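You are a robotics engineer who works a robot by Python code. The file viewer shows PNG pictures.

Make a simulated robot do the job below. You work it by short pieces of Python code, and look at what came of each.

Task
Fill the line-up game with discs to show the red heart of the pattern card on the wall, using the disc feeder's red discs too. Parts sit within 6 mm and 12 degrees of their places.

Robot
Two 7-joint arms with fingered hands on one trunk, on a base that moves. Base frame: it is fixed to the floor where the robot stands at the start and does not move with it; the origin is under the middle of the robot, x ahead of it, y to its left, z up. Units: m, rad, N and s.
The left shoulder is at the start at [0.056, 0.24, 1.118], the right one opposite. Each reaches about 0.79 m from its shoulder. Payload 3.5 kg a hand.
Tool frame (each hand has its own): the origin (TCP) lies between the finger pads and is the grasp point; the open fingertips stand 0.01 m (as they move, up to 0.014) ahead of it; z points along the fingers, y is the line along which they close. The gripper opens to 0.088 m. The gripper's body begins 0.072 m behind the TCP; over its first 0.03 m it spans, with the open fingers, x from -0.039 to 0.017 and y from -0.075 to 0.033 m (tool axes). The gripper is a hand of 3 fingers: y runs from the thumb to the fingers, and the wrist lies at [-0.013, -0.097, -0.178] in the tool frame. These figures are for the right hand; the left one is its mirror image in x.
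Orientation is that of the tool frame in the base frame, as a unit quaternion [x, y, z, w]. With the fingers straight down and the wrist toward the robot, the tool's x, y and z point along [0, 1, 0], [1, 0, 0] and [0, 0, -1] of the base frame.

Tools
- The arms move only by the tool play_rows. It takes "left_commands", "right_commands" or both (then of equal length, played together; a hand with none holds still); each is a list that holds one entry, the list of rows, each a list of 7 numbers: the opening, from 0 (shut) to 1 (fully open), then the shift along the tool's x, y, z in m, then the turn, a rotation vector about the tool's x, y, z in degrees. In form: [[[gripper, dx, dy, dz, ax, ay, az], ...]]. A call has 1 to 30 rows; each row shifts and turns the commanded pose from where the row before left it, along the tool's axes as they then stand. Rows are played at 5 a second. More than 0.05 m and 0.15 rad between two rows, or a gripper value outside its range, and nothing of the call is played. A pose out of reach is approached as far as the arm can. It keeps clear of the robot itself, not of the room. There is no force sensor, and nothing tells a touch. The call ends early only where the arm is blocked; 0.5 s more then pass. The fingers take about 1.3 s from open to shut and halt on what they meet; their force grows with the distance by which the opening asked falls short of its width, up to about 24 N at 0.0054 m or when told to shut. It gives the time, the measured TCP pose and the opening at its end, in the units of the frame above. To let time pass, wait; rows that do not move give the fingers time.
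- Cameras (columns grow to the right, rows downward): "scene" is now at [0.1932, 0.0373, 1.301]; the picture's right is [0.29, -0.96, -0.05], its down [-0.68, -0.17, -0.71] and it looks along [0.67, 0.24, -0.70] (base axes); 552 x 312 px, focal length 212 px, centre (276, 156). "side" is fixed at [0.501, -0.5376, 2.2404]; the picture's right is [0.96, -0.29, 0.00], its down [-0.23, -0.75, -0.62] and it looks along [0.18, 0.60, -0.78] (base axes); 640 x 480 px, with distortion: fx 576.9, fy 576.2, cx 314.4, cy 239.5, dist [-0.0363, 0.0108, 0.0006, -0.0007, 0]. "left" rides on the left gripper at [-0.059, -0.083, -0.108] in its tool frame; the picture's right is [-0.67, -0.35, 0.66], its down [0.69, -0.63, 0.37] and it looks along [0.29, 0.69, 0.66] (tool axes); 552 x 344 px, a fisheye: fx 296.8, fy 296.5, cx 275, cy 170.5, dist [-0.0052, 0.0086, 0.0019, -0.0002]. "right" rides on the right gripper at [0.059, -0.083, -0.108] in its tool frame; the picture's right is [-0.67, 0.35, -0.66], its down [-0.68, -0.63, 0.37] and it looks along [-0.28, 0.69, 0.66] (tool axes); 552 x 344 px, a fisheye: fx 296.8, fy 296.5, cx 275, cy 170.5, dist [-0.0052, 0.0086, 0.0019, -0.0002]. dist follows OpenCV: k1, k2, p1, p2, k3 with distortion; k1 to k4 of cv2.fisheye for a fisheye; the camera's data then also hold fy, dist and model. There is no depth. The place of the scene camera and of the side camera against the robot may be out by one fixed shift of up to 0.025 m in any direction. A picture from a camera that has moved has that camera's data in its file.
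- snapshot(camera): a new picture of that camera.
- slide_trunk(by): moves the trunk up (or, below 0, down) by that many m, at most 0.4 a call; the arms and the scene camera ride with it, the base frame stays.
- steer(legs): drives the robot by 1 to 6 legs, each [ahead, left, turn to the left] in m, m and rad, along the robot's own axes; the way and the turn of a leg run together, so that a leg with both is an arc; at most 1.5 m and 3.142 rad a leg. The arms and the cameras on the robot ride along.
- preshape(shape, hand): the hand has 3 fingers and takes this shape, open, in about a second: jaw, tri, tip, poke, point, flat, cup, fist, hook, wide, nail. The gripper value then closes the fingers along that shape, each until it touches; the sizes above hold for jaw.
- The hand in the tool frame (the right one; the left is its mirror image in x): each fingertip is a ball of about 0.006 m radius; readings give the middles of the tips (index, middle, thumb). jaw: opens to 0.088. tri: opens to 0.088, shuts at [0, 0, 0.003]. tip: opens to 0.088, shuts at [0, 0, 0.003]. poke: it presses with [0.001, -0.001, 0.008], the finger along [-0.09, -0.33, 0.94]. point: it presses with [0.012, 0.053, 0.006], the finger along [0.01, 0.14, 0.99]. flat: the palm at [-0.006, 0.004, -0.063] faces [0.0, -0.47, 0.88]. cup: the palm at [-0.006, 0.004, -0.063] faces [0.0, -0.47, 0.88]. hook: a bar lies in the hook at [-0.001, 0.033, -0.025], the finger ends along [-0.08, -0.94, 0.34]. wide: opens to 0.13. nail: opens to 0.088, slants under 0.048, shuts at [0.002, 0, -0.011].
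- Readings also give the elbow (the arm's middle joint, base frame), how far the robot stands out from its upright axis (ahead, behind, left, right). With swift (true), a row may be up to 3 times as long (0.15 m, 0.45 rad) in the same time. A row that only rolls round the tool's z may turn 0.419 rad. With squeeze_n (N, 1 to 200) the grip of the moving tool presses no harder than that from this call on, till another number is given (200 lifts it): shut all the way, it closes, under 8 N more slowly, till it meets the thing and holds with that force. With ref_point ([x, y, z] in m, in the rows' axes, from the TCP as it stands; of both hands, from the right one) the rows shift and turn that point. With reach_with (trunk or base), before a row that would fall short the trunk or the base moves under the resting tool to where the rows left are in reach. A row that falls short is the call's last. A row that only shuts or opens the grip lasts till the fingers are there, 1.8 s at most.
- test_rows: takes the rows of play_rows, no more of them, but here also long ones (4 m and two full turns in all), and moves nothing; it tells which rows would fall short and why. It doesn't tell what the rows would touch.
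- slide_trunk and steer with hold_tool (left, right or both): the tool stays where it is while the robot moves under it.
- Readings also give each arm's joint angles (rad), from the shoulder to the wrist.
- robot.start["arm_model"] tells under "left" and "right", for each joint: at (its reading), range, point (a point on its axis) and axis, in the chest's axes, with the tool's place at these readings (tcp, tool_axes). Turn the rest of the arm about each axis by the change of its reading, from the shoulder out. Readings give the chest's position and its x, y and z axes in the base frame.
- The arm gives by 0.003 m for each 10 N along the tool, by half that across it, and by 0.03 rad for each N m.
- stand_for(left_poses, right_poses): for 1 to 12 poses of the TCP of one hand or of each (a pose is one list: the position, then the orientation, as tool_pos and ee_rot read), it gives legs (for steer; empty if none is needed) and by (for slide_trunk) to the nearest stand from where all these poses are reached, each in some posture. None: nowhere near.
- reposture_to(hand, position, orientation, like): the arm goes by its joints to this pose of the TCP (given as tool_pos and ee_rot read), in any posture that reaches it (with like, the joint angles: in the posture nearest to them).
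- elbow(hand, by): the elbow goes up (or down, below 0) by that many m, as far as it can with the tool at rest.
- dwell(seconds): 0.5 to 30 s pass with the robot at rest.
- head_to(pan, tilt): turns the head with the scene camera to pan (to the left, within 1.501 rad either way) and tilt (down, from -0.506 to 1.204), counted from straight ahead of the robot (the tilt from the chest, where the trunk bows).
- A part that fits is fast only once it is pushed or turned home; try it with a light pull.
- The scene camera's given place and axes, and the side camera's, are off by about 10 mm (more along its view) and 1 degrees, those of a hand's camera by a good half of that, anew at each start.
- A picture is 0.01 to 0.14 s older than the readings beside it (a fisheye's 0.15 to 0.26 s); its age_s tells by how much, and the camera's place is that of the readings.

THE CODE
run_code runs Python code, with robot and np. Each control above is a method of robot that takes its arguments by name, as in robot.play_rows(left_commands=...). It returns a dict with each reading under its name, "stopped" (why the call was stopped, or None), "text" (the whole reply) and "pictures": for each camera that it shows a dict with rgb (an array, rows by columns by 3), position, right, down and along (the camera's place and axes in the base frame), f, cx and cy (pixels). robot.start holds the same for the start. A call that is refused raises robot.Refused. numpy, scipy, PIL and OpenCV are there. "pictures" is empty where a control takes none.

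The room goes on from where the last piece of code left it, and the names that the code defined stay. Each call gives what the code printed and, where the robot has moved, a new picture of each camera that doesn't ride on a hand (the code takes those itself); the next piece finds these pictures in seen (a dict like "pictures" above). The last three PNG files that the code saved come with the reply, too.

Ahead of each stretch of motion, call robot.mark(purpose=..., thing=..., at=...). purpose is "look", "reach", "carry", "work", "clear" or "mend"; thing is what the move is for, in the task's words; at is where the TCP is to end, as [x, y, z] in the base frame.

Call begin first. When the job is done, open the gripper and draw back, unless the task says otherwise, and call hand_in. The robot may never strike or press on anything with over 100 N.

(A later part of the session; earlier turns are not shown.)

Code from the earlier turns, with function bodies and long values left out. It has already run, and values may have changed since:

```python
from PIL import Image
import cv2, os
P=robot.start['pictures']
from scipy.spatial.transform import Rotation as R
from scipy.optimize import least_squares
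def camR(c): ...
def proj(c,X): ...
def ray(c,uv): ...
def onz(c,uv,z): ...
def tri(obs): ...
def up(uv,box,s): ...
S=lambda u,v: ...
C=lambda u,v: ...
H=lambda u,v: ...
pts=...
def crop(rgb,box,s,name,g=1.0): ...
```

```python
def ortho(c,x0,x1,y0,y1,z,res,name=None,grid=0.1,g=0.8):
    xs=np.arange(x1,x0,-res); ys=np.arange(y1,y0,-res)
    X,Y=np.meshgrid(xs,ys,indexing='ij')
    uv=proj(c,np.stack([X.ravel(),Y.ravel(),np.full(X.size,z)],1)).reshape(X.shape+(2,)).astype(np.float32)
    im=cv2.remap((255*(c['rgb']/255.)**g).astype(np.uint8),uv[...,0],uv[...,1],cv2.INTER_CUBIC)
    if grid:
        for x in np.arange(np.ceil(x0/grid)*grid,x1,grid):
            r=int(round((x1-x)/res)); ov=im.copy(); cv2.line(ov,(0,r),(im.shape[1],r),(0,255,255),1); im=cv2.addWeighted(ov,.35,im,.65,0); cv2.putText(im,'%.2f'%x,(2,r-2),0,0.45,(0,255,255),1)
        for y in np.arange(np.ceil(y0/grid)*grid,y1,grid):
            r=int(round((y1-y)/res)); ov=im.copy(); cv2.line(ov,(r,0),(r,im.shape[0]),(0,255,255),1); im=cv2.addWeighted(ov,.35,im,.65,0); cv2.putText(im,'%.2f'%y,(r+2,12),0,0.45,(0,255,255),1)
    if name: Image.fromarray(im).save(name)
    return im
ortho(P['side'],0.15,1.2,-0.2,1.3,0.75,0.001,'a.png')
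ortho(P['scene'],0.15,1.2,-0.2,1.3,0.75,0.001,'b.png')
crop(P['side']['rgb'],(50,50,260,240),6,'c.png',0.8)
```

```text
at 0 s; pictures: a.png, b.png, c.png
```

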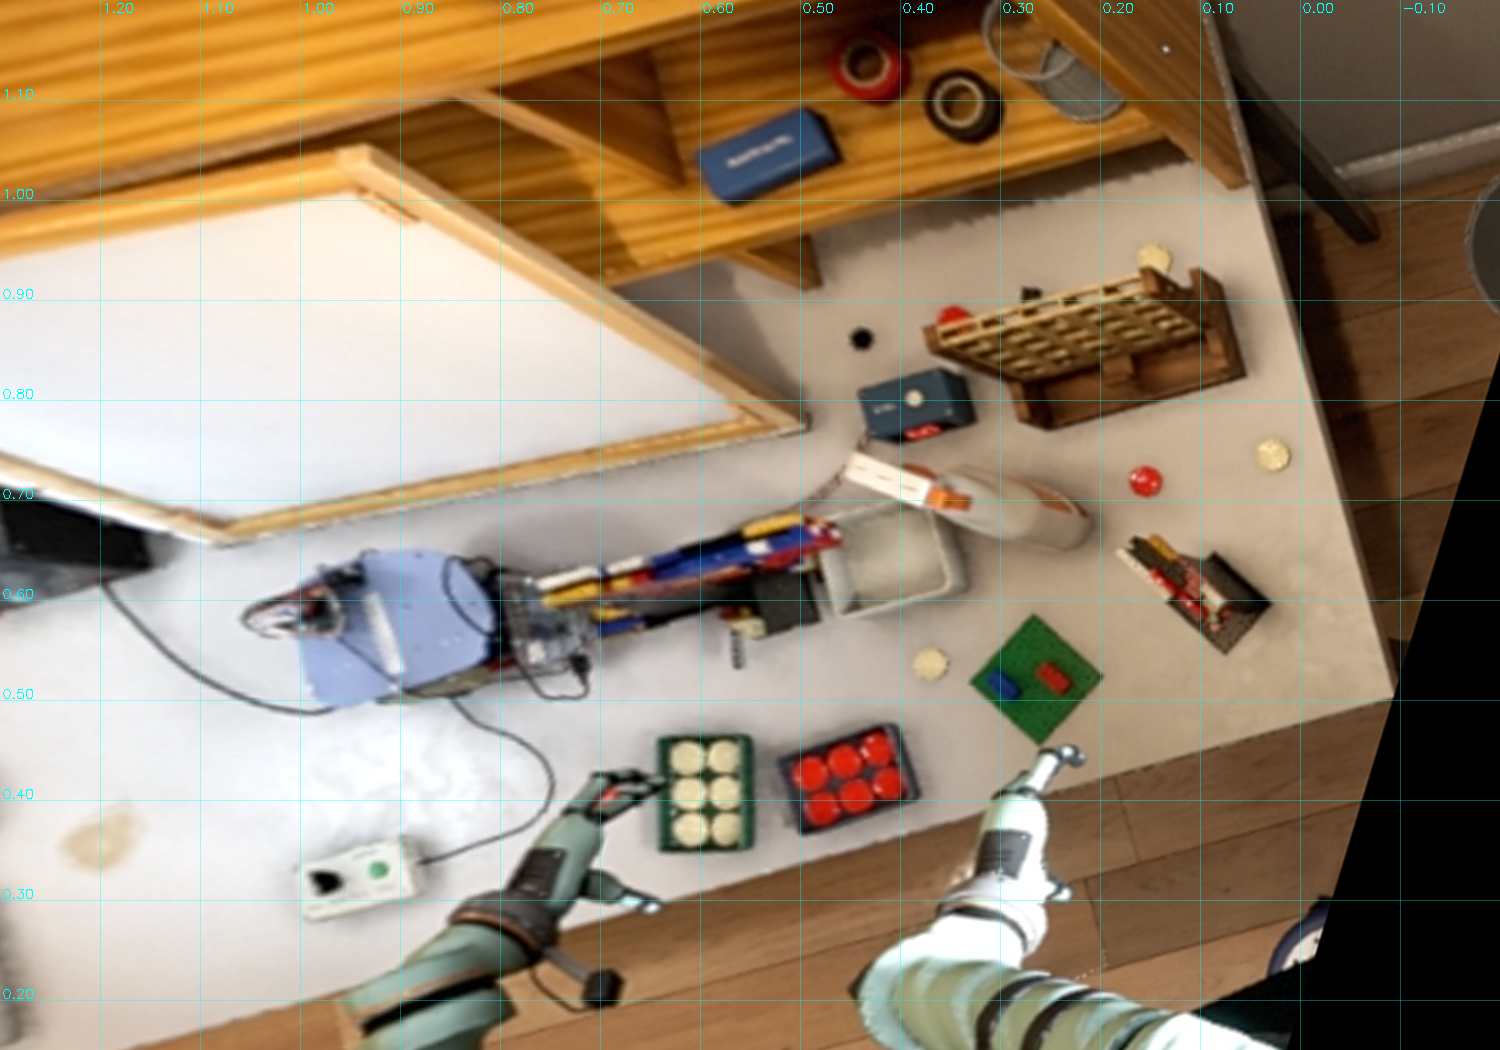

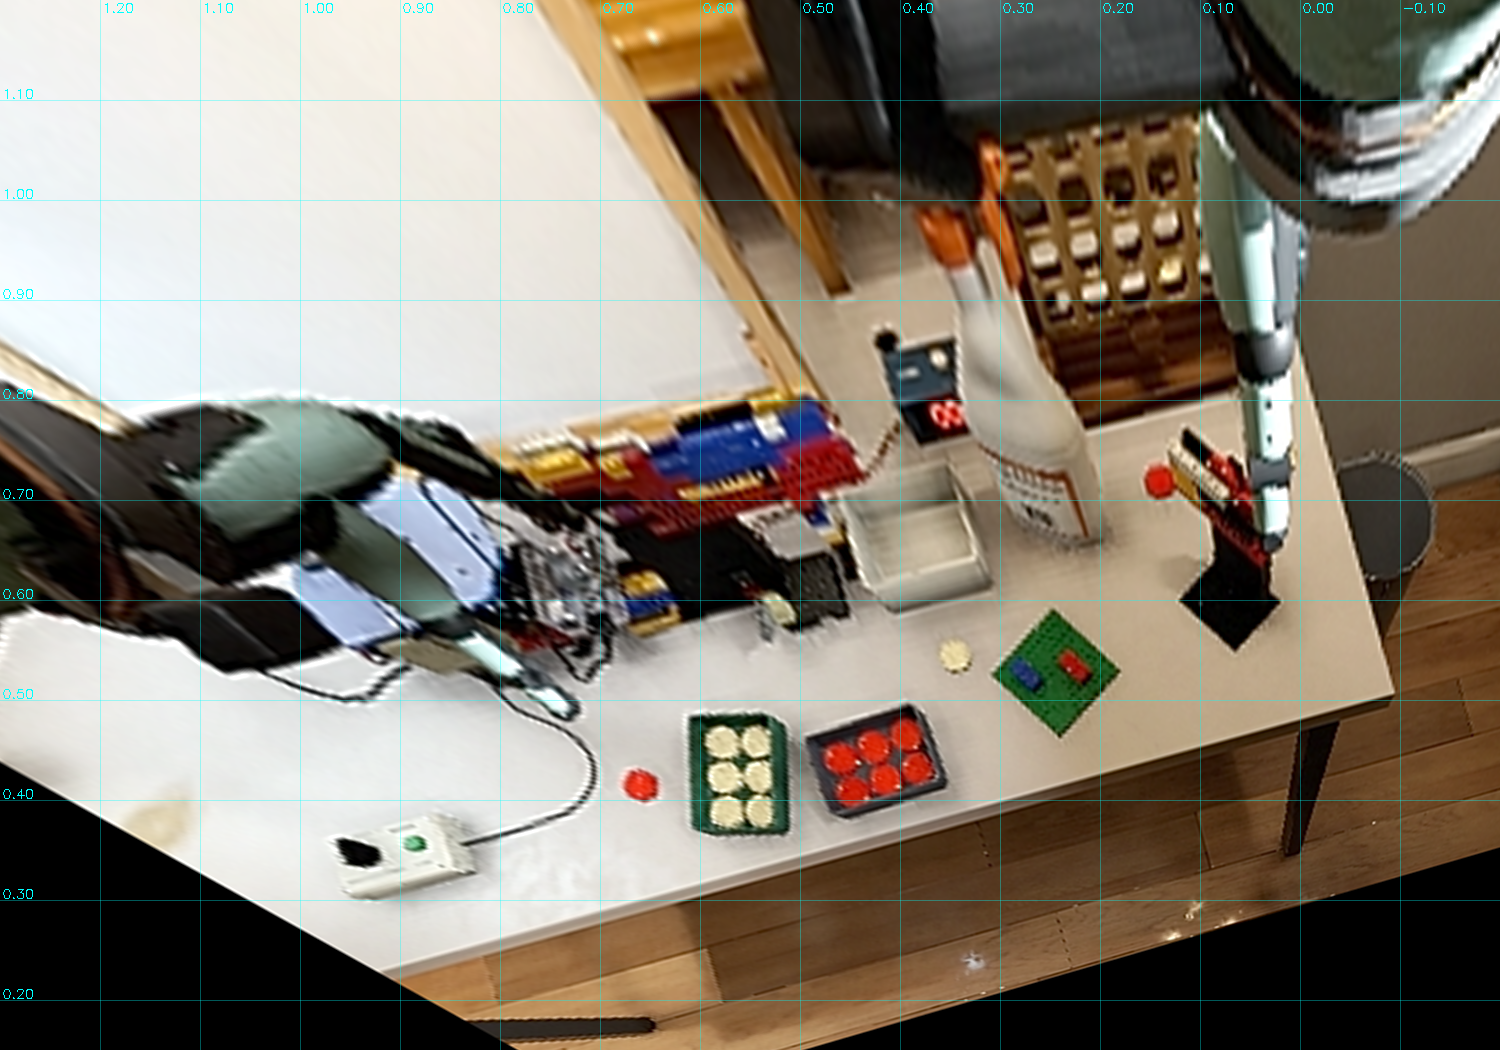

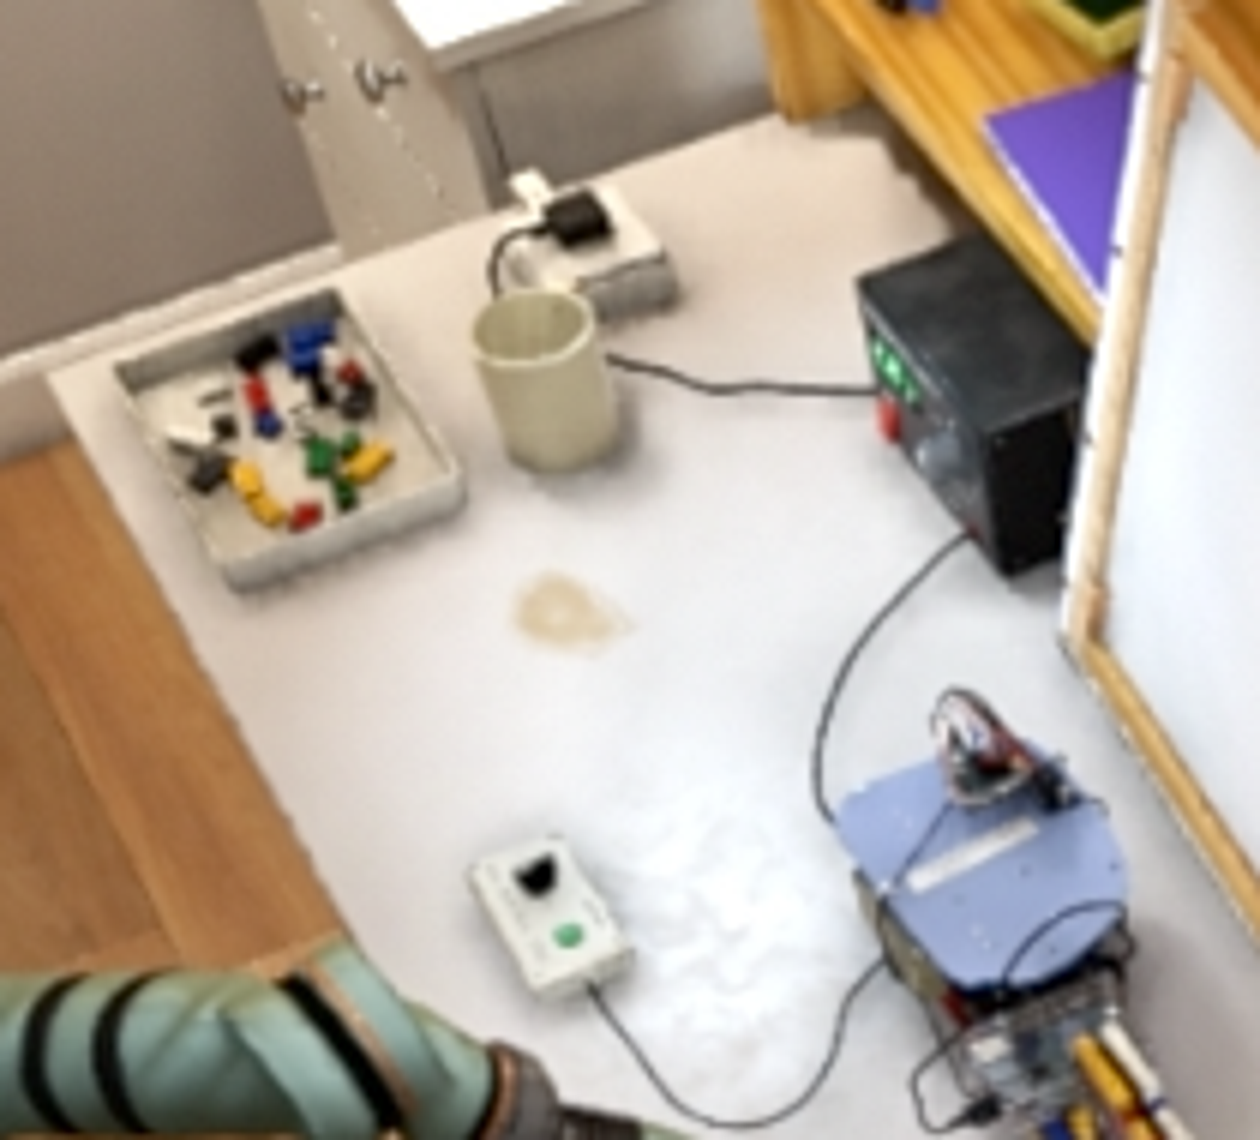

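```python
def gcrop(rgb,box,s,name=None,g=0.7,step=10,marks=None):
    a=(255*(rgb/255.)**g).astype(np.uint8)
    im=np.array(Image.fromarray(a).crop(box).resize((int((box[2]-box[0])*s),int((box[3]-box[1])*s)),Image.BICUBIC))
    if step:
        for u in range(-(-box[0]//step)*step,box[2],step):
            x=int((u-box[0]+.5)*s); cv2.line(im,(x,0),(x,8),(0,255,255),1); cv2.putText(im,str(u),(x-12,20),0,0.4,(0,255,255),1)
        for v in range(-(-box[1]//step)*step,box[3],step):
            y=int((v-box[1]+.5)*s); cv2.line(im,(0,y),(8,y),(0,255,255),1); cv2.putText(im,str(v),(10,y+4),0,0.4,(0,255,255),1)
    if marks is not None:
        for m in np.atleast_2d(marks):
            if np.all(np.isfinite(m)) and abs(m).max()<1e4: cv2.circle(im,(int((m[0]-box[0]+.5)*s),int((m[1]-box[1]+.5)*s)),2,(0,255,0),-1)
    if name: Image.fromarray(im).save(name)
    return im
gcrop(P['right']['rgb'],(100,0,300,140),8,'a.png',0.6)
gcrop(P['side']['rgb'],(250,270,410,430),8,'b.png',0.6)
gcrop(P['scene']['rgb'],(240,95,360,210),10,'c.png',0.6)
```

```text
at 0 s; pictures: a.png, b.png, c.png
```

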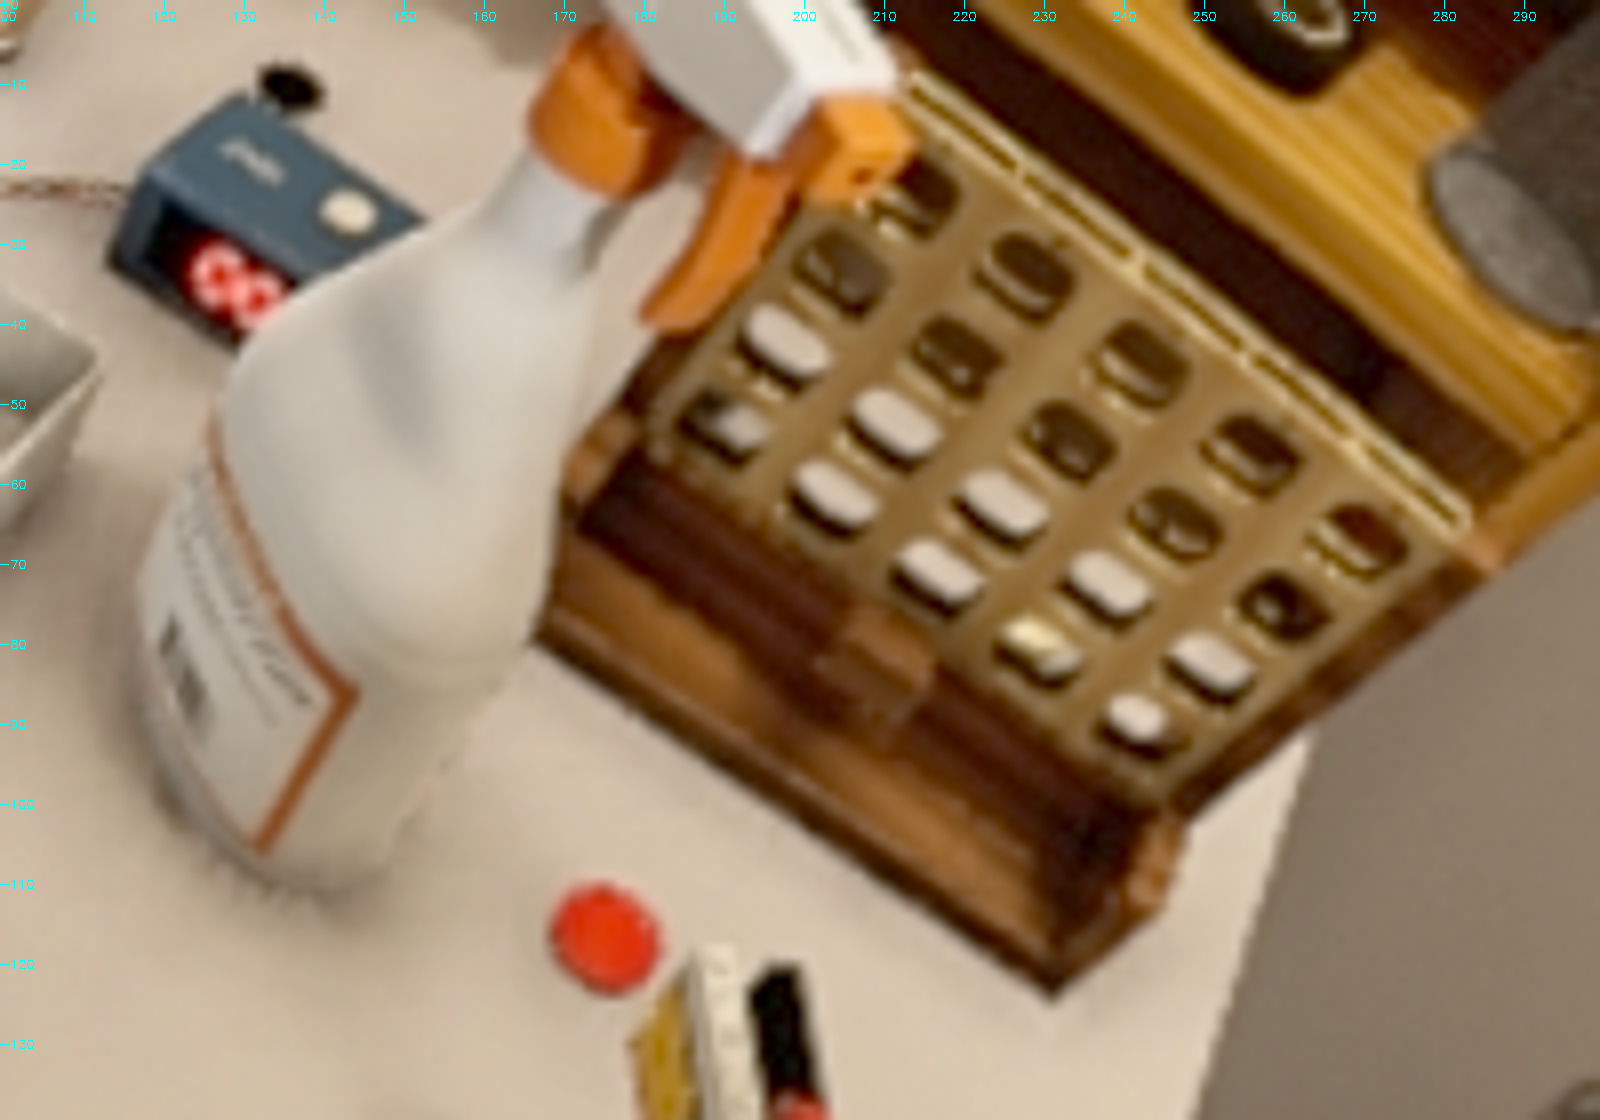

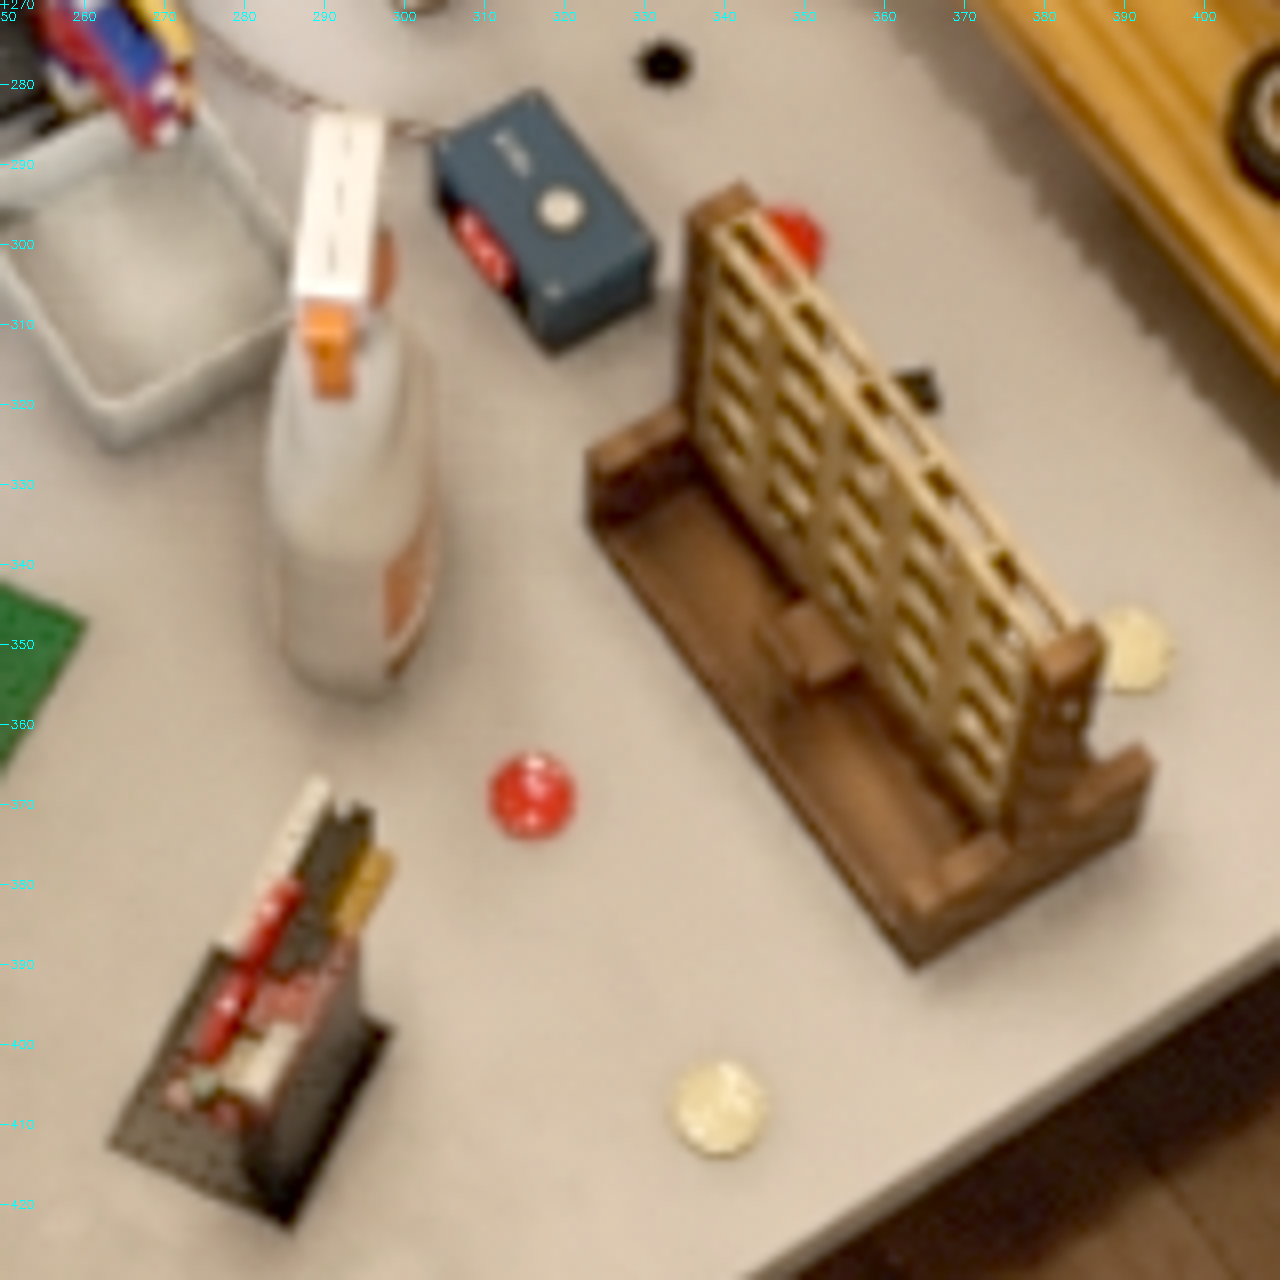

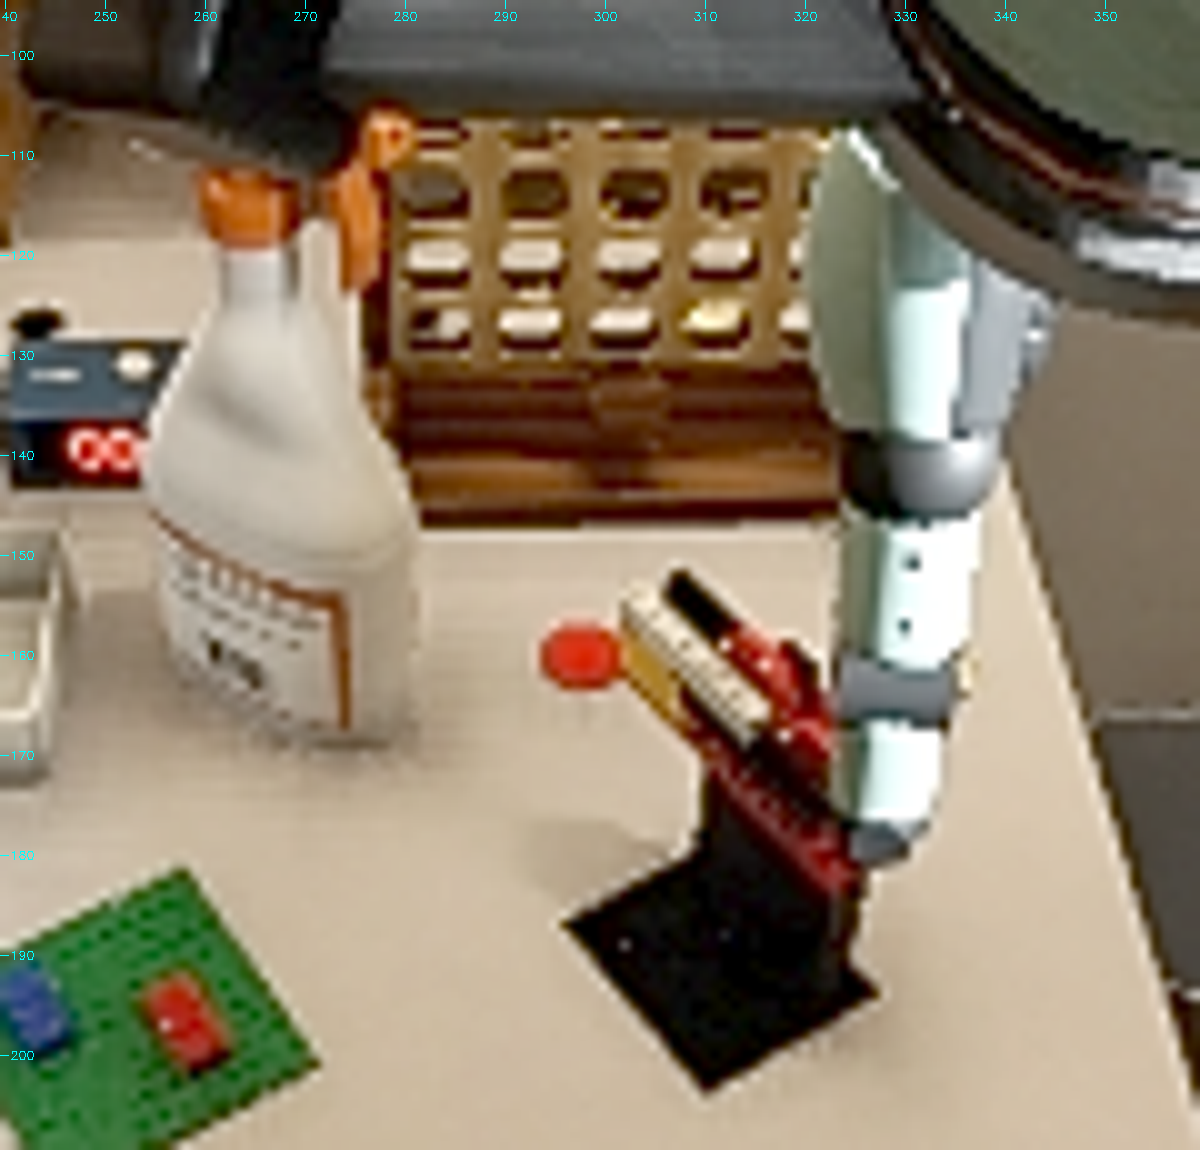

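```python
A=lambda u,v:up((u,v),(100,0),8); B=lambda u,v:up((u,v),(250,270),8); D=lambda u,v:up((u,v),(240,95),10); T9=lambda u,v:up((u,v),(130,100),9)
pts.update({
'g_base_fr':dict(right=A(1054,1001),side=B(915,970)),
'g_top_r':dict(right=A(1462,525),side=B(1060,640)),
'g_div45':dict(right=A(1356,452),side=B(988,548)),
'g_div34':dict(right=A(1248,360),side=B(922,462)),
'g_div23':dict(right=A(1136,268),side=B(856,378)),
'g_div12':dict(right=A(1020,173),side=B(795,296)),
'nozzle':dict(right=A(862,174),side=B(322,345),scene=D(394,130)),
'tw_a':dict(right=T9(140,540),side=B(214,945),scene=D(560,925),left=H(1391,155)),
'tw_b':dict(right=T9(190,910),side=B(105,1142),scene=D(709,1092),left=H(1518,130)),
'tw_c':dict(right=T9(503,890),side=B(290,1230),scene=D(880,993)),
'tw_white':dict(right=T9(535,165),side=B(322,780),scene=D(636,592)),
'tw_green':dict(right=T9(622,740),side=B(204,1082)),
'tw_d1':dict(right=T9(650,420),side=B(272,925),scene=D(765,660)),
'tw_d2':dict(right=T9(650,610),side=B(228,1010)),
'blackknob':dict(right=A(291,88),side=B(664,63),scene=D(37,322),left=H(848,297)),
'bin_a':dict(right=H(256,218),side=S(573,724),left=H(1143,372),scene=C(981,392)),
'bin_b':dict(right=H(129,127),side=S(502,614),left=H(1018,512),scene=C(850,388)),
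'bin_c':dict(right=H(337,132),left=H(1003,296),scene=C(986,312)),
'rt1':dict(left=H(1198,691),side=S(339,700),scene=C(799,534)),
'rt2':dict(left=H(1157,758),side=S(315,669),scene=C(755,537)),
'rt3':dict(left=H(1114,822),side=S(292,637),scene=C(710,540)),
'rt4':dict(left=H(1259,733),side=S(296,725),scene=C(789,572)),
'rt5':dict(left=H(1216,801),side=S(272,692),scene=C(742,577)),
'rt6':dict(left=H(1171,868),side=S(249,660),scene=C(697,580)),
})
def adj(c,p):
    c=dict(c); Rm=camR(c); U,_,Vt=np.linalg.svd(Rm); Rm=U@Vt
    Rn=Rm@R.from_rotvec(p[3:6]).as_matrix(); c['position']=c['position']+Rm@p[:3]
    c['right'],c['down'],c['along']=Rn.T; return c
cams=['side','scene','left','right']; names=list(pts)
X0=np.array([tri([(P[c],np.array(uv)) for c,uv in pts[k].items()])[0] for k in names])
sig={'side':(0.02,0.012),'scene':(0.02,0.012),'left':(0.004,0.007),'right':(0.004,0.007)}
flat=['green_a','green_b','green_c','green_d','tw_a','tw_b','tw_c','g_base_fr','tablecorner']; discs=['cream1','red2','cream2','red1']
def res(x):
    cs={c:adj(P[c],x[6*i:6*i+6]) for i,c in enumerate(cams)}; X=x[25:].reshape(-1,3); r=[]
    for k,Xk in zip(names,X):
        for c,uv in pts[k].items(): r+=list((proj(cs[c],Xk)[0]-uv)/0.5)
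        if k in flat: r.append((Xk[2]-x[24]-0.001)/0.002)
        if k in discs: r.append((Xk[2]-x[24]-0.005)/0.002)
    for i,c in enumerate(cams): r+=list(x[6*i:6*i+3]/sig[c][0])+list(x[6*i+3:6*i+6]/sig[c][1])
    return np.array(r)
sol=least_squares(res,np.r_[np.zeros(24),0.75,X0.ravel()],loss='soft_l1')
cor={c:sol.x[6*i:6*i+6] for i,c in enumerate(cams)}; print(cor, sol.x[24], np.sqrt(np.mean(sol.fun**2)))
PC={c:adj(P[c],cor[c]) for c in cams}
XP=dict(zip(names,sol.x[25:].reshape(-1,3)))
for k in names: print(k,XP[k],[np.round(proj(PC[c],XP[k])[0]-uv,1).tolist() for c,uv in pts[k].items()])
```

```text
{'side': array([-0.0061,  0.0026,  0.0006, -0.0099,  0.0075,  0.0015]), 'scene': array([-0.0078, -0.0015, -0.027 , -0.0069,  0.0107, -0.0014]), 'left': array([-0.0026, -0.002 ,  0.0008, -0.0034, -0.0009, -0.0021]), 'right': array([-0.0016,  0.0026,  0.0003,  0.0001, -0.0011, -0.0027])} 0.7408486554999525 1.333296511873455
cream1 [0.5376 0.3493 0.7457] [[0.1, -0.2], [0.3, -0.1], [0.5, 0.2], [0.1, -0.4]]
red2 [0.7185 0.1369 0.7457] [[-0.2, -0.1], [0.5, -0.1], [0.1, 0.2], [0.1, -0.1]]
cream2 [0.7442 0.0097 0.7454] [[-0.0, -0.3], [0.1, 0.2]]
green_a [0.5198 0.3131 0.7419] [[0.0, -0.1], [-0.3, 0.0], [-0.1, -0.1], [0.0, 0.2]]
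green_b [0.5882 0.2488 0.744 ] [[0.4, -0.0], [0.0, -0.3], [0.1, 0.3], [-0.0, 0.1]]
green_c [0.5243 0.1796 0.7436] [[0.2, 0.5], [-0.1, 0.2], [0.2, 0.2], [0.1, -0.4]]
green_d [0.4555 0.2439 0.7414] [[-0.7, 0.4], [0.2, 0.1], [-0.1, -0.0], [0.1, -0.4]]
cnt_btn [0.793  0.3383 0.7906] [[0.2, -0.3], [0.2, 0.4], [0.3, -0.1], [-0.2, -0.3]]
red1 [0.4051 0.6711 0.7455] [[-0.9, -0.4], [0.8, -0.0]]
greenbtn [0.3391 0.8739 0.7664] [[0.1, 0.1], [-0.1, -0.0]]
knob [0.328  0.9168 0.7748] [[0.0, 0.0], [-0.0, 0.0]]
tablecorner [ 0.5055 -0.1107  0.7336] [[0.9, -0.5], [-0.0, -0.0], [-0.6, -0.2]]
g_base_fr [0.8248 0.0361 0.7421] [[-0.1, -0.1], [0.0, 0.1]]
g_top_r [0.8686 0.0601 0.9224] [[0.1, 0.6], [0.0, -1.2]]
g_div45 [0.8573 0.0941 0.9213] [[-0.0, -0.2], [0.0, 0.3]]
g_div34 [0.848  0.1298 0.9219] [[-0.0, -0.2], [0.0, 0.2]]
g_div23 [0.8381 0.1654 0.9225] [[-0.0, -0.1], [0.0, 0.2]]
g_div12 [0.8297 0.2018 0.9225] [[0.0, 0.1], [-0.0, -0.1]]
nozzle [0.6643 0.1868 0.9976] [[0.1, -0.1], [-0.0, -0.2], [0.1, 0.4]]
tw_a [0.5976 0.1169 0.7417] [[-0.2, 0.1], [-0.2, 0.1], [0.4, -0.0], [-0.3, -0.0]]
tw_b [0.5451 0.0596 0.742 ] [[-0.0, 0.0], [0.1, 0.1], [-0.2, 0.1], [-0.0, -0.1]]
tw_c [0.5965 0.0125 0.7424] [[-0.1, 0.3], [0.2, -0.1], [-0.1, -0.1]]
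tw_white [0.638  0.1083 0.863 ] [[0.1, 0.3], [0.1, -0.0], [-0.6, -0.2]]
tw_green [0.5759 0.0285 0.8445] [[-0.0, -0.1], [-0.0, 0.1]]
tw_d1 [0.609  0.0629 0.8711] [[0.1, 0.1], [0.1, -0.6], [0.1, 0.4]]
tw_d2 [0.5878 0.0413 0.8614] [[-0.0, -0.2], [-0.1, 0.4]]
blackknob [0.8608 0.4154 0.7474] [[0.1, -0.5], [-0.0, -0.0], [0.4, -0.1], [0.3, 0.2]]
bin_a [0.6139 0.318  0.7653] [[-2.0, 1.2], [0.3, 0.4], [-7.4, -3.4], [-3.2, 0.3]]
bin_b [0.5822 0.4142 0.7811] [[0.1, 0.6], [-0.5, 1.1], [-3.2, -0.0], [-0.0, -0.2]]
bin_c [0.7021 0.337  0.7794] [[0.1, 0.3], [-0.1, -0.1], [-0.6, 0.1]]
rt1 [0.4533 0.3978 0.7523] [[0.0, 0.1], [0.0, 0.2], [0.0, -0.4]]
rt2 [0.4415 0.4312 0.7509] [[0.1, 0.1], [0.1, -0.1], [-0.1, -0.1]]
rt3 [0.4299 0.4646 0.7509] [[0.1, 0.1], [0.1, -0.1], [0.0, -0.1]]
rt4 [0.4193 0.3872 0.7517] [[-0.0, -0.1], [0.1, -0.1], [-0.2, 0.3]]
rt5 [0.4072 0.4199 0.7522] [[0.1, 0.0], [0.1, -0.0], [-0.0, -0.1]]
rt6 [0.3955 0.4534 0.7512] [[0.0, -0.1], [0.2, -0.0], [-0.3, 0.1]]
at 0 s; pictures: none, as the robot has not moved
```

```python
from scipy.spatial.transform import Slerp
from scipy.interpolate import PchipInterpolator
import pickle, time
TH=np.radians(15.2); N=np.array([np.cos(TH),np.sin(TH),0]); L=np.array([-np.sin(TH),np.cos(TH),0]); Z=np.array([0,0,1.])
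def W(d,l,z): return d*N+l*L+z*Z
def DL(p): p=np.array(p); return np.array([p@N,p@L,p[2]])
def rot_yz(y,z):
    z=np.array(z,float); z/=np.linalg.norm(z); y=np.array(y,float); y=y-(y@z)*z; y/=np.linalg.norm(y)
    return R.from_matrix(np.array([np.cross(y,z),y,z]).T)
def down(yaw_deg): a=np.radians(yaw_deg); return rot_yz([np.cos(a),np.sin(a),0],[0,0,-1])
ST=dict(robot.start)
def upd(r):
    for k,v in r.items():
        if k not in('pictures','text'): ST[k]=v
    return r
def meas(h): return np.array(ST[h+'_tool_pos']),R.from_quat(ST[h+'_ee_rot'])
CMD={h:meas(h) for h in('left','right')}; GR={'left':1.0,'right':1.0}
def path(p0,r0,g0,wps,v=0.045,w=0.14,ease=True):
    """wps: list of (pos,rot,grip[,v]); smooth curve through them -> list of poses"""
    Ps=[np.array(p0)]+[np.array(x[0],float) for x in wps]; Rs=[r0]+[x[1] for x in wps]; Gs=[g0]+[x[2] for x in wps]
    ts=[0]
    for i,x in enumerate(wps):
        vv=x[3] if len(x)>3 else v
        ts.append(ts[-1]+max(np.linalg.norm(Ps[i+1]-Ps[i])/vv,(Rs[i].inv()*Rs[i+1]).magnitude()/w,0.5))
    ts=np.array(ts); Pm=np.array([DL(p) for p in Ps])
    f=PchipInterpolator(ts,Pm) if len(ts)>2 else (lambda t:np.array([np.interp(t,ts,Pm[:,k]) for k in range(3)]).T)
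    sl=Slerp(ts,R.concatenate(Rs)); tt=np.linspace(0,ts[-1],400); PP=f(tt); RR=sl(tt)
    dc=np.maximum.reduce([np.linalg.norm(np.diff(PP,axis=0),axis=1)/v,(RR[:-1].inv()*RR[1:]).magnitude()/w,np.diff(tt)])
    c=np.r_[0,np.cumsum(dc)]; n=max(1,int(np.ceil(c[-1]-1e-6))); t=np.interp(np.linspace(0,c[-1],n+1)[1:],c,tt); t[-1]=ts[-1]
    return [(W(*p),r,float(np.clip(g,0,1))) for p,r,g in zip(f(t),sl(t),np.interp(t,ts,Gs))]
def torows(p,r,poses):
    rows=[]
    for q,s,g in poses:
        rows.append([float(g)]+[float(a) for a in r.inv().apply(q-p)]+[float(a) for a in np.degrees((r.inv()*s).as_rotvec())]); p,r=q,s
    return rows
LOG=[]
def play(left=None,right=None,quiet=False,**kw):
    ps={h:path(*CMD[h],GR[h],w) for h,w in(('left',left),('right',right)) if w}
    return playposes(ps,quiet,**kw)
def playposes(ps,quiet=False,**kw):
    n=max(len(v) for v in ps.values())
    for h in ps: ps[h]=ps[h]+[ps[h][-1]]*(n-len(ps[h]))
    k=int(np.ceil(n/30)); m=int(np.ceil(n/k))
    for i in range(0,n,m):
        a={h+'_commands':[torows(*CMD[h],ps[h][i:i+m])] for h in ps}
        r=upd(robot.play_rows(**a,**kw)); LOG.append(r['text'])
        for h in ps: q=ps[h][i:i+m][-1]; CMD[h]=(q[0],q[1]); GR[h]=q[2]
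        if r['stopped']: print('STOPPED',r['stopped']); print(r['text']); break
    if not quiet:
        for h in ps:
            p,q=meas(h); print(h,'n',n,'t',ST['clock'],'dlz',DL(p),'err mm',(DL(p-CMD[h][0])*1000).round(1),'deg',np.degrees((CMD[h][1].inv()*q).as_rotvec()).round(2),'open',ST[h+'_opening'],'j',np.round(ST[h+'_joint angles'],2))
    return r
def test(h,wps,start=None):
    ps=path(*CMD[h],GR[h],wps)
    if len(ps)>30: ps=[ps[int(i)] for i in np.linspace(0,len(ps)-1,30)]
    return robot.test_rows(**{h+'_commands':[torows(*CMD[h],ps)]})
SN=[]
def snap(cam):
    r=robot.snapshot(camera=cam); upd(r); c=dict(r['pictures'][cam]); c['cam']=cam
    if cam in('left','right'): c['tp'],c['tr']=meas(cam); c['tips']=np.array(ST[cam+'_fingertips'])
    c['id']=len(SN); SN.append(c); return c
for cam in cams:
    c=dict(P[cam]); c['cam']=cam; c['id']=len(SN)
    if cam in('left','right'): c['tp'],c['tr']=meas(cam)
    SN.append(c)
AM=robot.start['arm_model']
def fk(h,q):
    m=AM[h]; Rm=np.eye(3); t=np.zeros(3); pts_=[];ax=[]
    for i in range(7):
        p=np.array(m['point'][i]); a=np.array(m['axis'][i]); a=a/np.linalg.norm(a)
        pts_.append(Rm@p+t); ax.append(Rm@a)
        Ri=R.from_rotvec(a*(q[i]-m['at'][i])).as_matrix(); t=Rm@(p-Ri@p)+t; Rm=Rm@Ri
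    return Rm@np.array(m['tcp'])+t, Rm@np.array(m['tool_axes']).T, np.array(pts_), np.array(ax)
for k in ['nozzle','g_top_r','g_div12','red2','cream2','cream1','red1','greenbtn','tw_d1','tw_d2','tw_white','rt1','rt6','tablecorner']: print(k,DL(XP[k]))
RI=rot_yz(L,N)
pose=lambda p,r:[float(a) for a in p]+[float(a) for a in r.as_quat()]
ins=[pose(W(0.854,l,0.94),RI) for l in(-0.005,-0.153)]
picks=[pose([0.45,0.58,0.75],down(45)),pose([0.4,0.40,0.755],down(45))]
for h in('left','right'):
    print(h,robot.stand_for(**{h+'_poses':ins+picks})['text'])
c3=onz(PC['side'],B(1128,650),0.746); r3=onz(PC['side'],B(783,245),0.746); print(DL(c3),DL(r3))
print(robot.stand_for(right_poses=[pose(c3,down(105))])['text'])
print(robot.stand_for(left_poses=[pose(r3,down(-75))])['text'])
```

```text
nozzle [0.69   0.0061 0.9976]
g_top_r [ 0.8539 -0.1697  0.9224]
g_div12 [ 0.8536 -0.0228  0.9225]
red2 [ 0.7293 -0.0563  0.7457]
cream2 [ 0.7208 -0.1857  0.7454]
cream1 [0.6103 0.1961 0.7457]
red1 [0.5669 0.5414 0.7455]
greenbtn [0.5564 0.7544 0.7664]
tw_d1 [ 0.6042 -0.0989  0.8711]
tw_d2 [ 0.5781 -0.1142  0.8614]
tw_white [ 0.6441 -0.0628  0.863 ]
rt1 [0.5417 0.265  0.7523]
rt6 [0.5006 0.3338 0.7512]
tablecorner [ 0.4588 -0.2393  0.7336]
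left legs: [[0.075, -0.075, 0.0], [0.0, 0.0, -0.262]]
by: -0.2
right legs: [[0.0, 0.15, 0.0], [0.0, 0.0, 0.524]]
by: -0.2
[ 0.9392 -0.1249  0.746 ] [0.9319 0.0819 0.746 ]
legs: [[0.225, 0.075, 0.0], [0.0, 0.0, 0.524]]
by: -0.2
legs: [[0.225, 0.15, 0.0], [0.0, 0.0, -0.524]]
by: -0.1
at 0 s; pictures: scene, side
```

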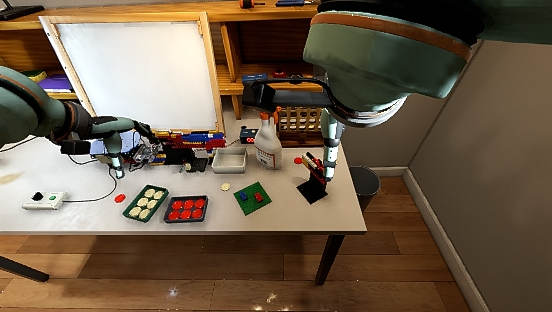

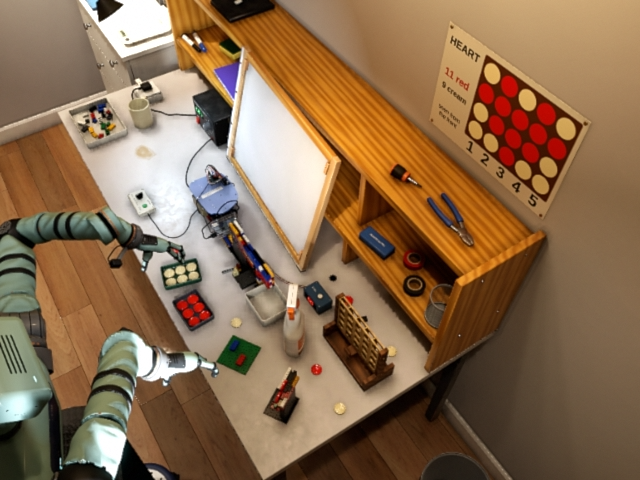

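```python
tgt=np.array([0.50,0.60,0.95])
wp=[(tgt,down(10),0.55)]
print(test('left',wp)['text'])
robot.mark(purpose='look',thing='disc feeder',at=tgt.tolist())
r=upd(robot.preshape(shape='nail',hand='left')); print(r['text'])
r=play(left=wp); print(r['text'])
c=snap('left'); gcrop(c['rgb'],(0,0,552,344),3,'a.png',0.7,step=50)
```

```text
every row is in reach
left fingertips at the last pose, as now bent (base frame): [[0.549, 0.603, 0.951], [0.548, 0.617, 0.95], [0.451, 0.591, 0.952]]
clock: 0.9
left_tool_pos: [0.3847, 0.4069, 1.0257]
left_ee_rot: [0.707, 0.707, -0.001, 0.0]
left_opening: 0.0881
left_shape: nail
left_fingertips: [[-0.0008, 0.0481, 0.0018], [0.0081, -0.0021, -0.0364], [-0.0002, -0.0505, 0.001]]
left_joint angles: [-0.253, 1.463, 0.798, 2.253, 1.902, -1.635, 1.049]
left_elbow: [0.0463, 0.5427, 1.1039]
right_tool_pos: [0.4036, 0.0312, 1.1185]
right_ee_rot: [0.707, 0.707, -0.001, 0.0]
right_opening: 0.0876
right_shape: jaw
right_fingertips: [[0.0046, 0.0481, 0.0019], [-0.0084, 0.0507, 0.0035], [0.0003, -0.05, 0.0013]]
right_joint angles: [2.719, 0.719, -1.843, 1.997, -1.73, 1.328, -1.782]
right_elbow: [0.2453, -0.2473, 1.4001]
trunk travel left (down, up): [-0.2, 0.255]
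robot x, y, heading: [0.0008, 0.0067, -0.001]
stands out: [0.468, 0.258, 0.609, 0.312]
chest position: [0.0248, 0.0019, 1.1217]
chest axes: [[0.9849, -0.0003, -0.1729], [0.0, 1.0, -0.0017], [0.1729, 0.0017, 0.9849]]
head pan, tilt: [0.295, 0.613]
left n 6 t 3.4 dlz [0.64   0.448  0.9536] err mm [0.2 0.  3.6] deg [ 0.09 -0.07  0.02] open 0.0492 j [ 0.3   1.42  0.14  1.4   1.71 -1.35  0.45]
clock: 3.4
left_tool_pos: [0.5002, 0.6001, 0.9536]
left_ee_rot: [0.643, 0.766, -0.001, 0.0]
left_opening: 0.0492
left_shape: nail
left_fingertips: [[0.0, 0.03, -0.0099], [0.0077, -0.0029, -0.04], [0.0002, -0.0302, -0.0109]]
left_joint angles: [0.295, 1.419, 0.145, 1.4, 1.714, -1.354, 0.45]
left_elbow: [0.1251, 0.5328, 1.0794]
right_tool_pos: [0.4036, 0.0304, 1.1183]
right_ee_rot: [0.707, 0.707, -0.001, 0.0]
right_opening: 0.0877
right_shape: jaw
right_fingertips: [[0.0046, 0.0481, 0.0019], [-0.0084, 0.0507, 0.0035], [0.0003, -0.05, 0.0013]]
right_joint angles: [2.719, 0.721, -1.847, 2.002, -1.73, 1.325, -1.778]
right_elbow: [0.2434, -0.2472, 1.3999]
left joints allow a turn about the tool's z of: [1.047, -1.92]
trunk travel left (down, up): [-0.2, 0.255]
robot x, y, heading: [0.0008, 0.0067, -0.001]
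stands out: [0.561, 0.258, 0.647, 0.313]
chest position: [0.0251, 0.0022, 1.1221]
chest axes: [[0.9849, -0.0004, -0.1729], [0.0, 1.0, -0.0019], [0.1729, 0.0019, 0.9849]]
head pan, tilt: [0.295, 0.613]
at 3 s; pictures: scene, side, a.png
```

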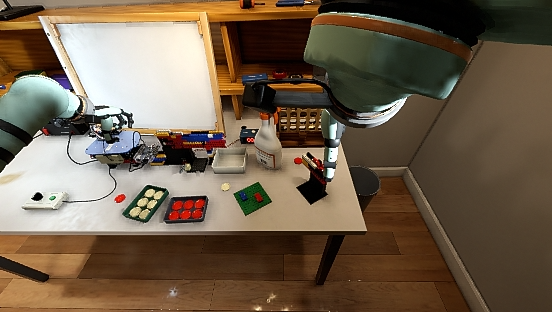

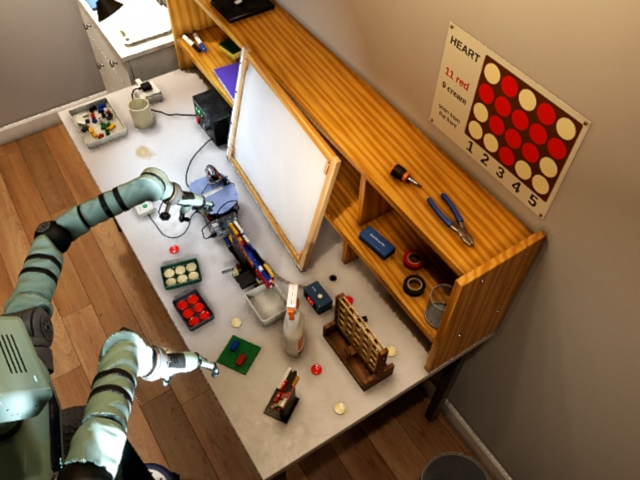

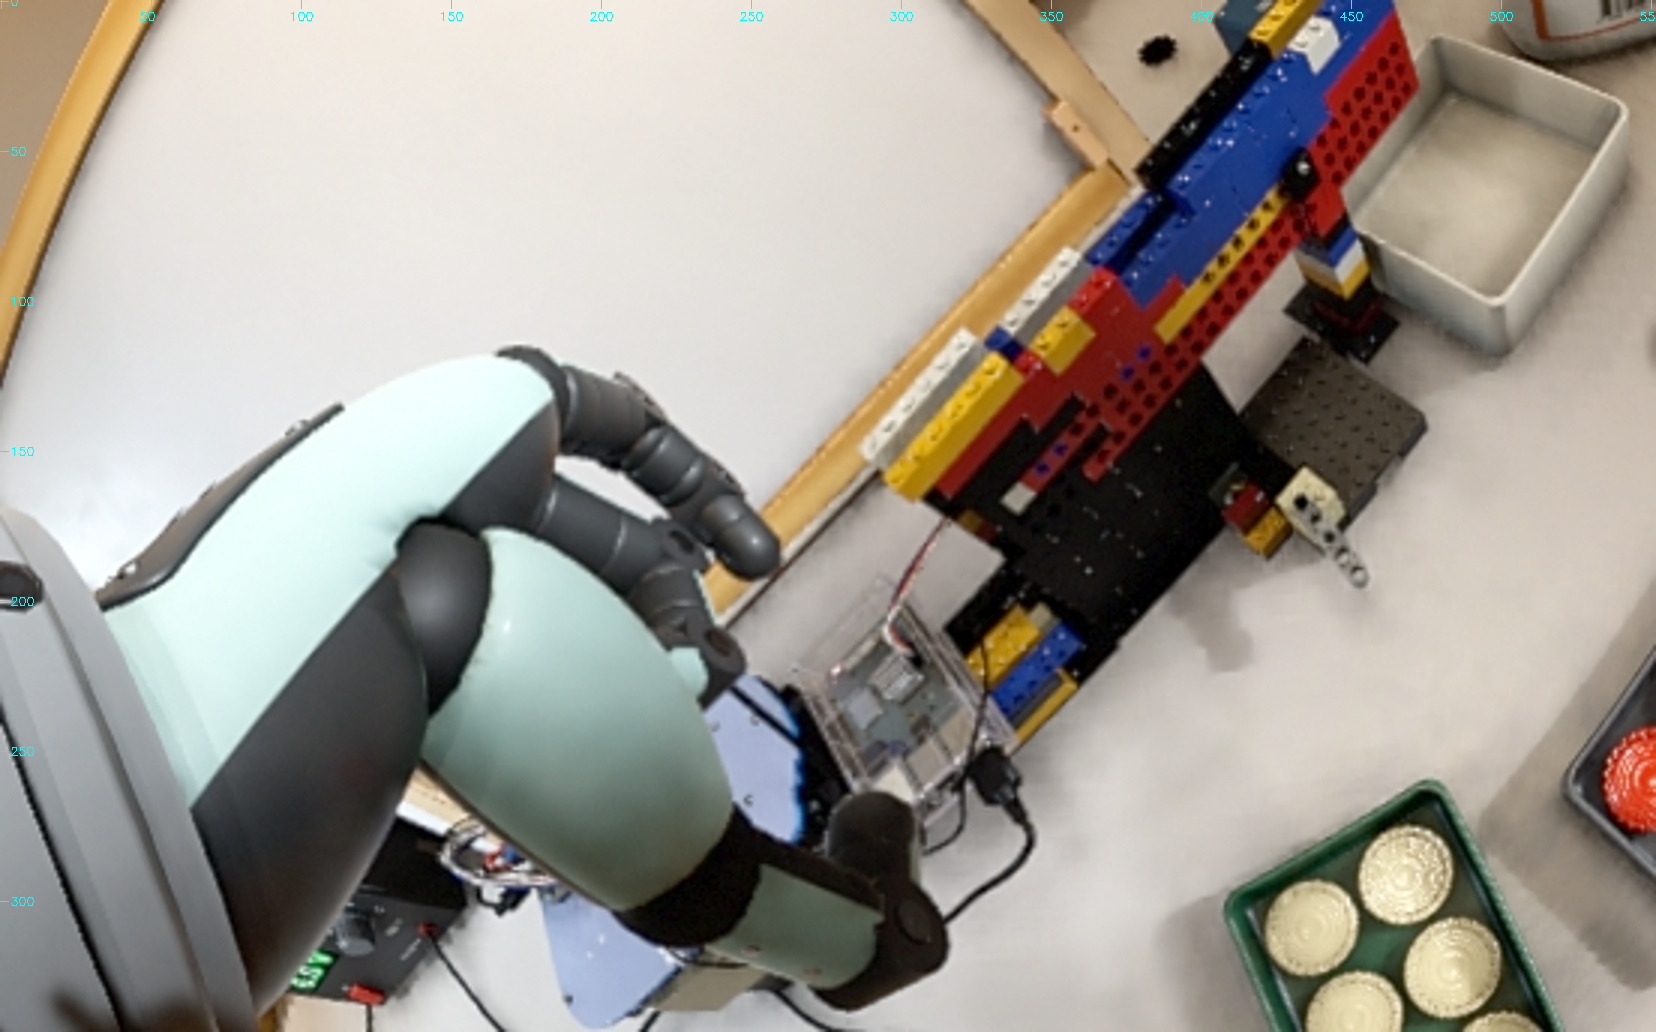

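```python
cl=adj(c,cor['left']); 
E=lambda u,v:up((u,v),(180,150),7); F=lambda u,v:up((u,v),(80,110),9)
o={'yel_l':[(cl,H(893,478)),(PC['side'],E(352,513)),(PC['scene'],F(680,205))],
'wh_l':[(cl,H(868,448)),(PC['side'],E(383,497))],
'whitebrick':[(cl,H(1312,30)),(PC['side'],E(565,822)),(PC['scene'],F(1175,220))],
'blackpin':[(cl,H(1303,168)),(PC['left'],H(834,463))],
'leverend':[(cl,H(1359,577)),(PC['side'],E(298,857)),(PC['left'],H(911,705))],
'gear':[(cl,H(1157,50)),(PC['right'],A(291,88)),(PC['side'],B(664,63))],
}
for k,v in o.items():
    X,e=tri([(a,np.array(b)) for a,b in v]); print(k,DL(X),e)
gcrop(c['rgb'],(270,0,490,220),6,'a.png',0.6,step=20)
gcrop(seen['scene']['rgb'],(10,180,90,220),16,'b.png',1.2)
gcrop(seen['side']['rgb'],(200,200,290,300),12,'c.png',0.7)
```

```text
yel_l [0.7318 0.4315 0.8879] [[1.3, -0.8], [0.4, -0.0], [-0.7, 0.1]]
wh_l [0.746  0.432  0.8898] [[0.5, 0.0], [0.0, -0.1]]
whitebrick [0.73   0.2431 0.8791] [[0.0, 0.4], [0.0, 0.4], [-0.2, -0.3]]
blackpin [0.7214 0.2761 0.8522] [[-0.1, -0.2], [0.1, 0.1]]
leverend [0.652 0.357 0.778] [[0.6, -0.8], [0.2, -0.0], [-0.2, 0.9]]
gear [0.9414 0.1762 0.7446] [[0.5, -0.0], [-0.3, -0.2], [0.2, -0.0]]
at 3 s; pictures: a.png, b.png, c.png
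```

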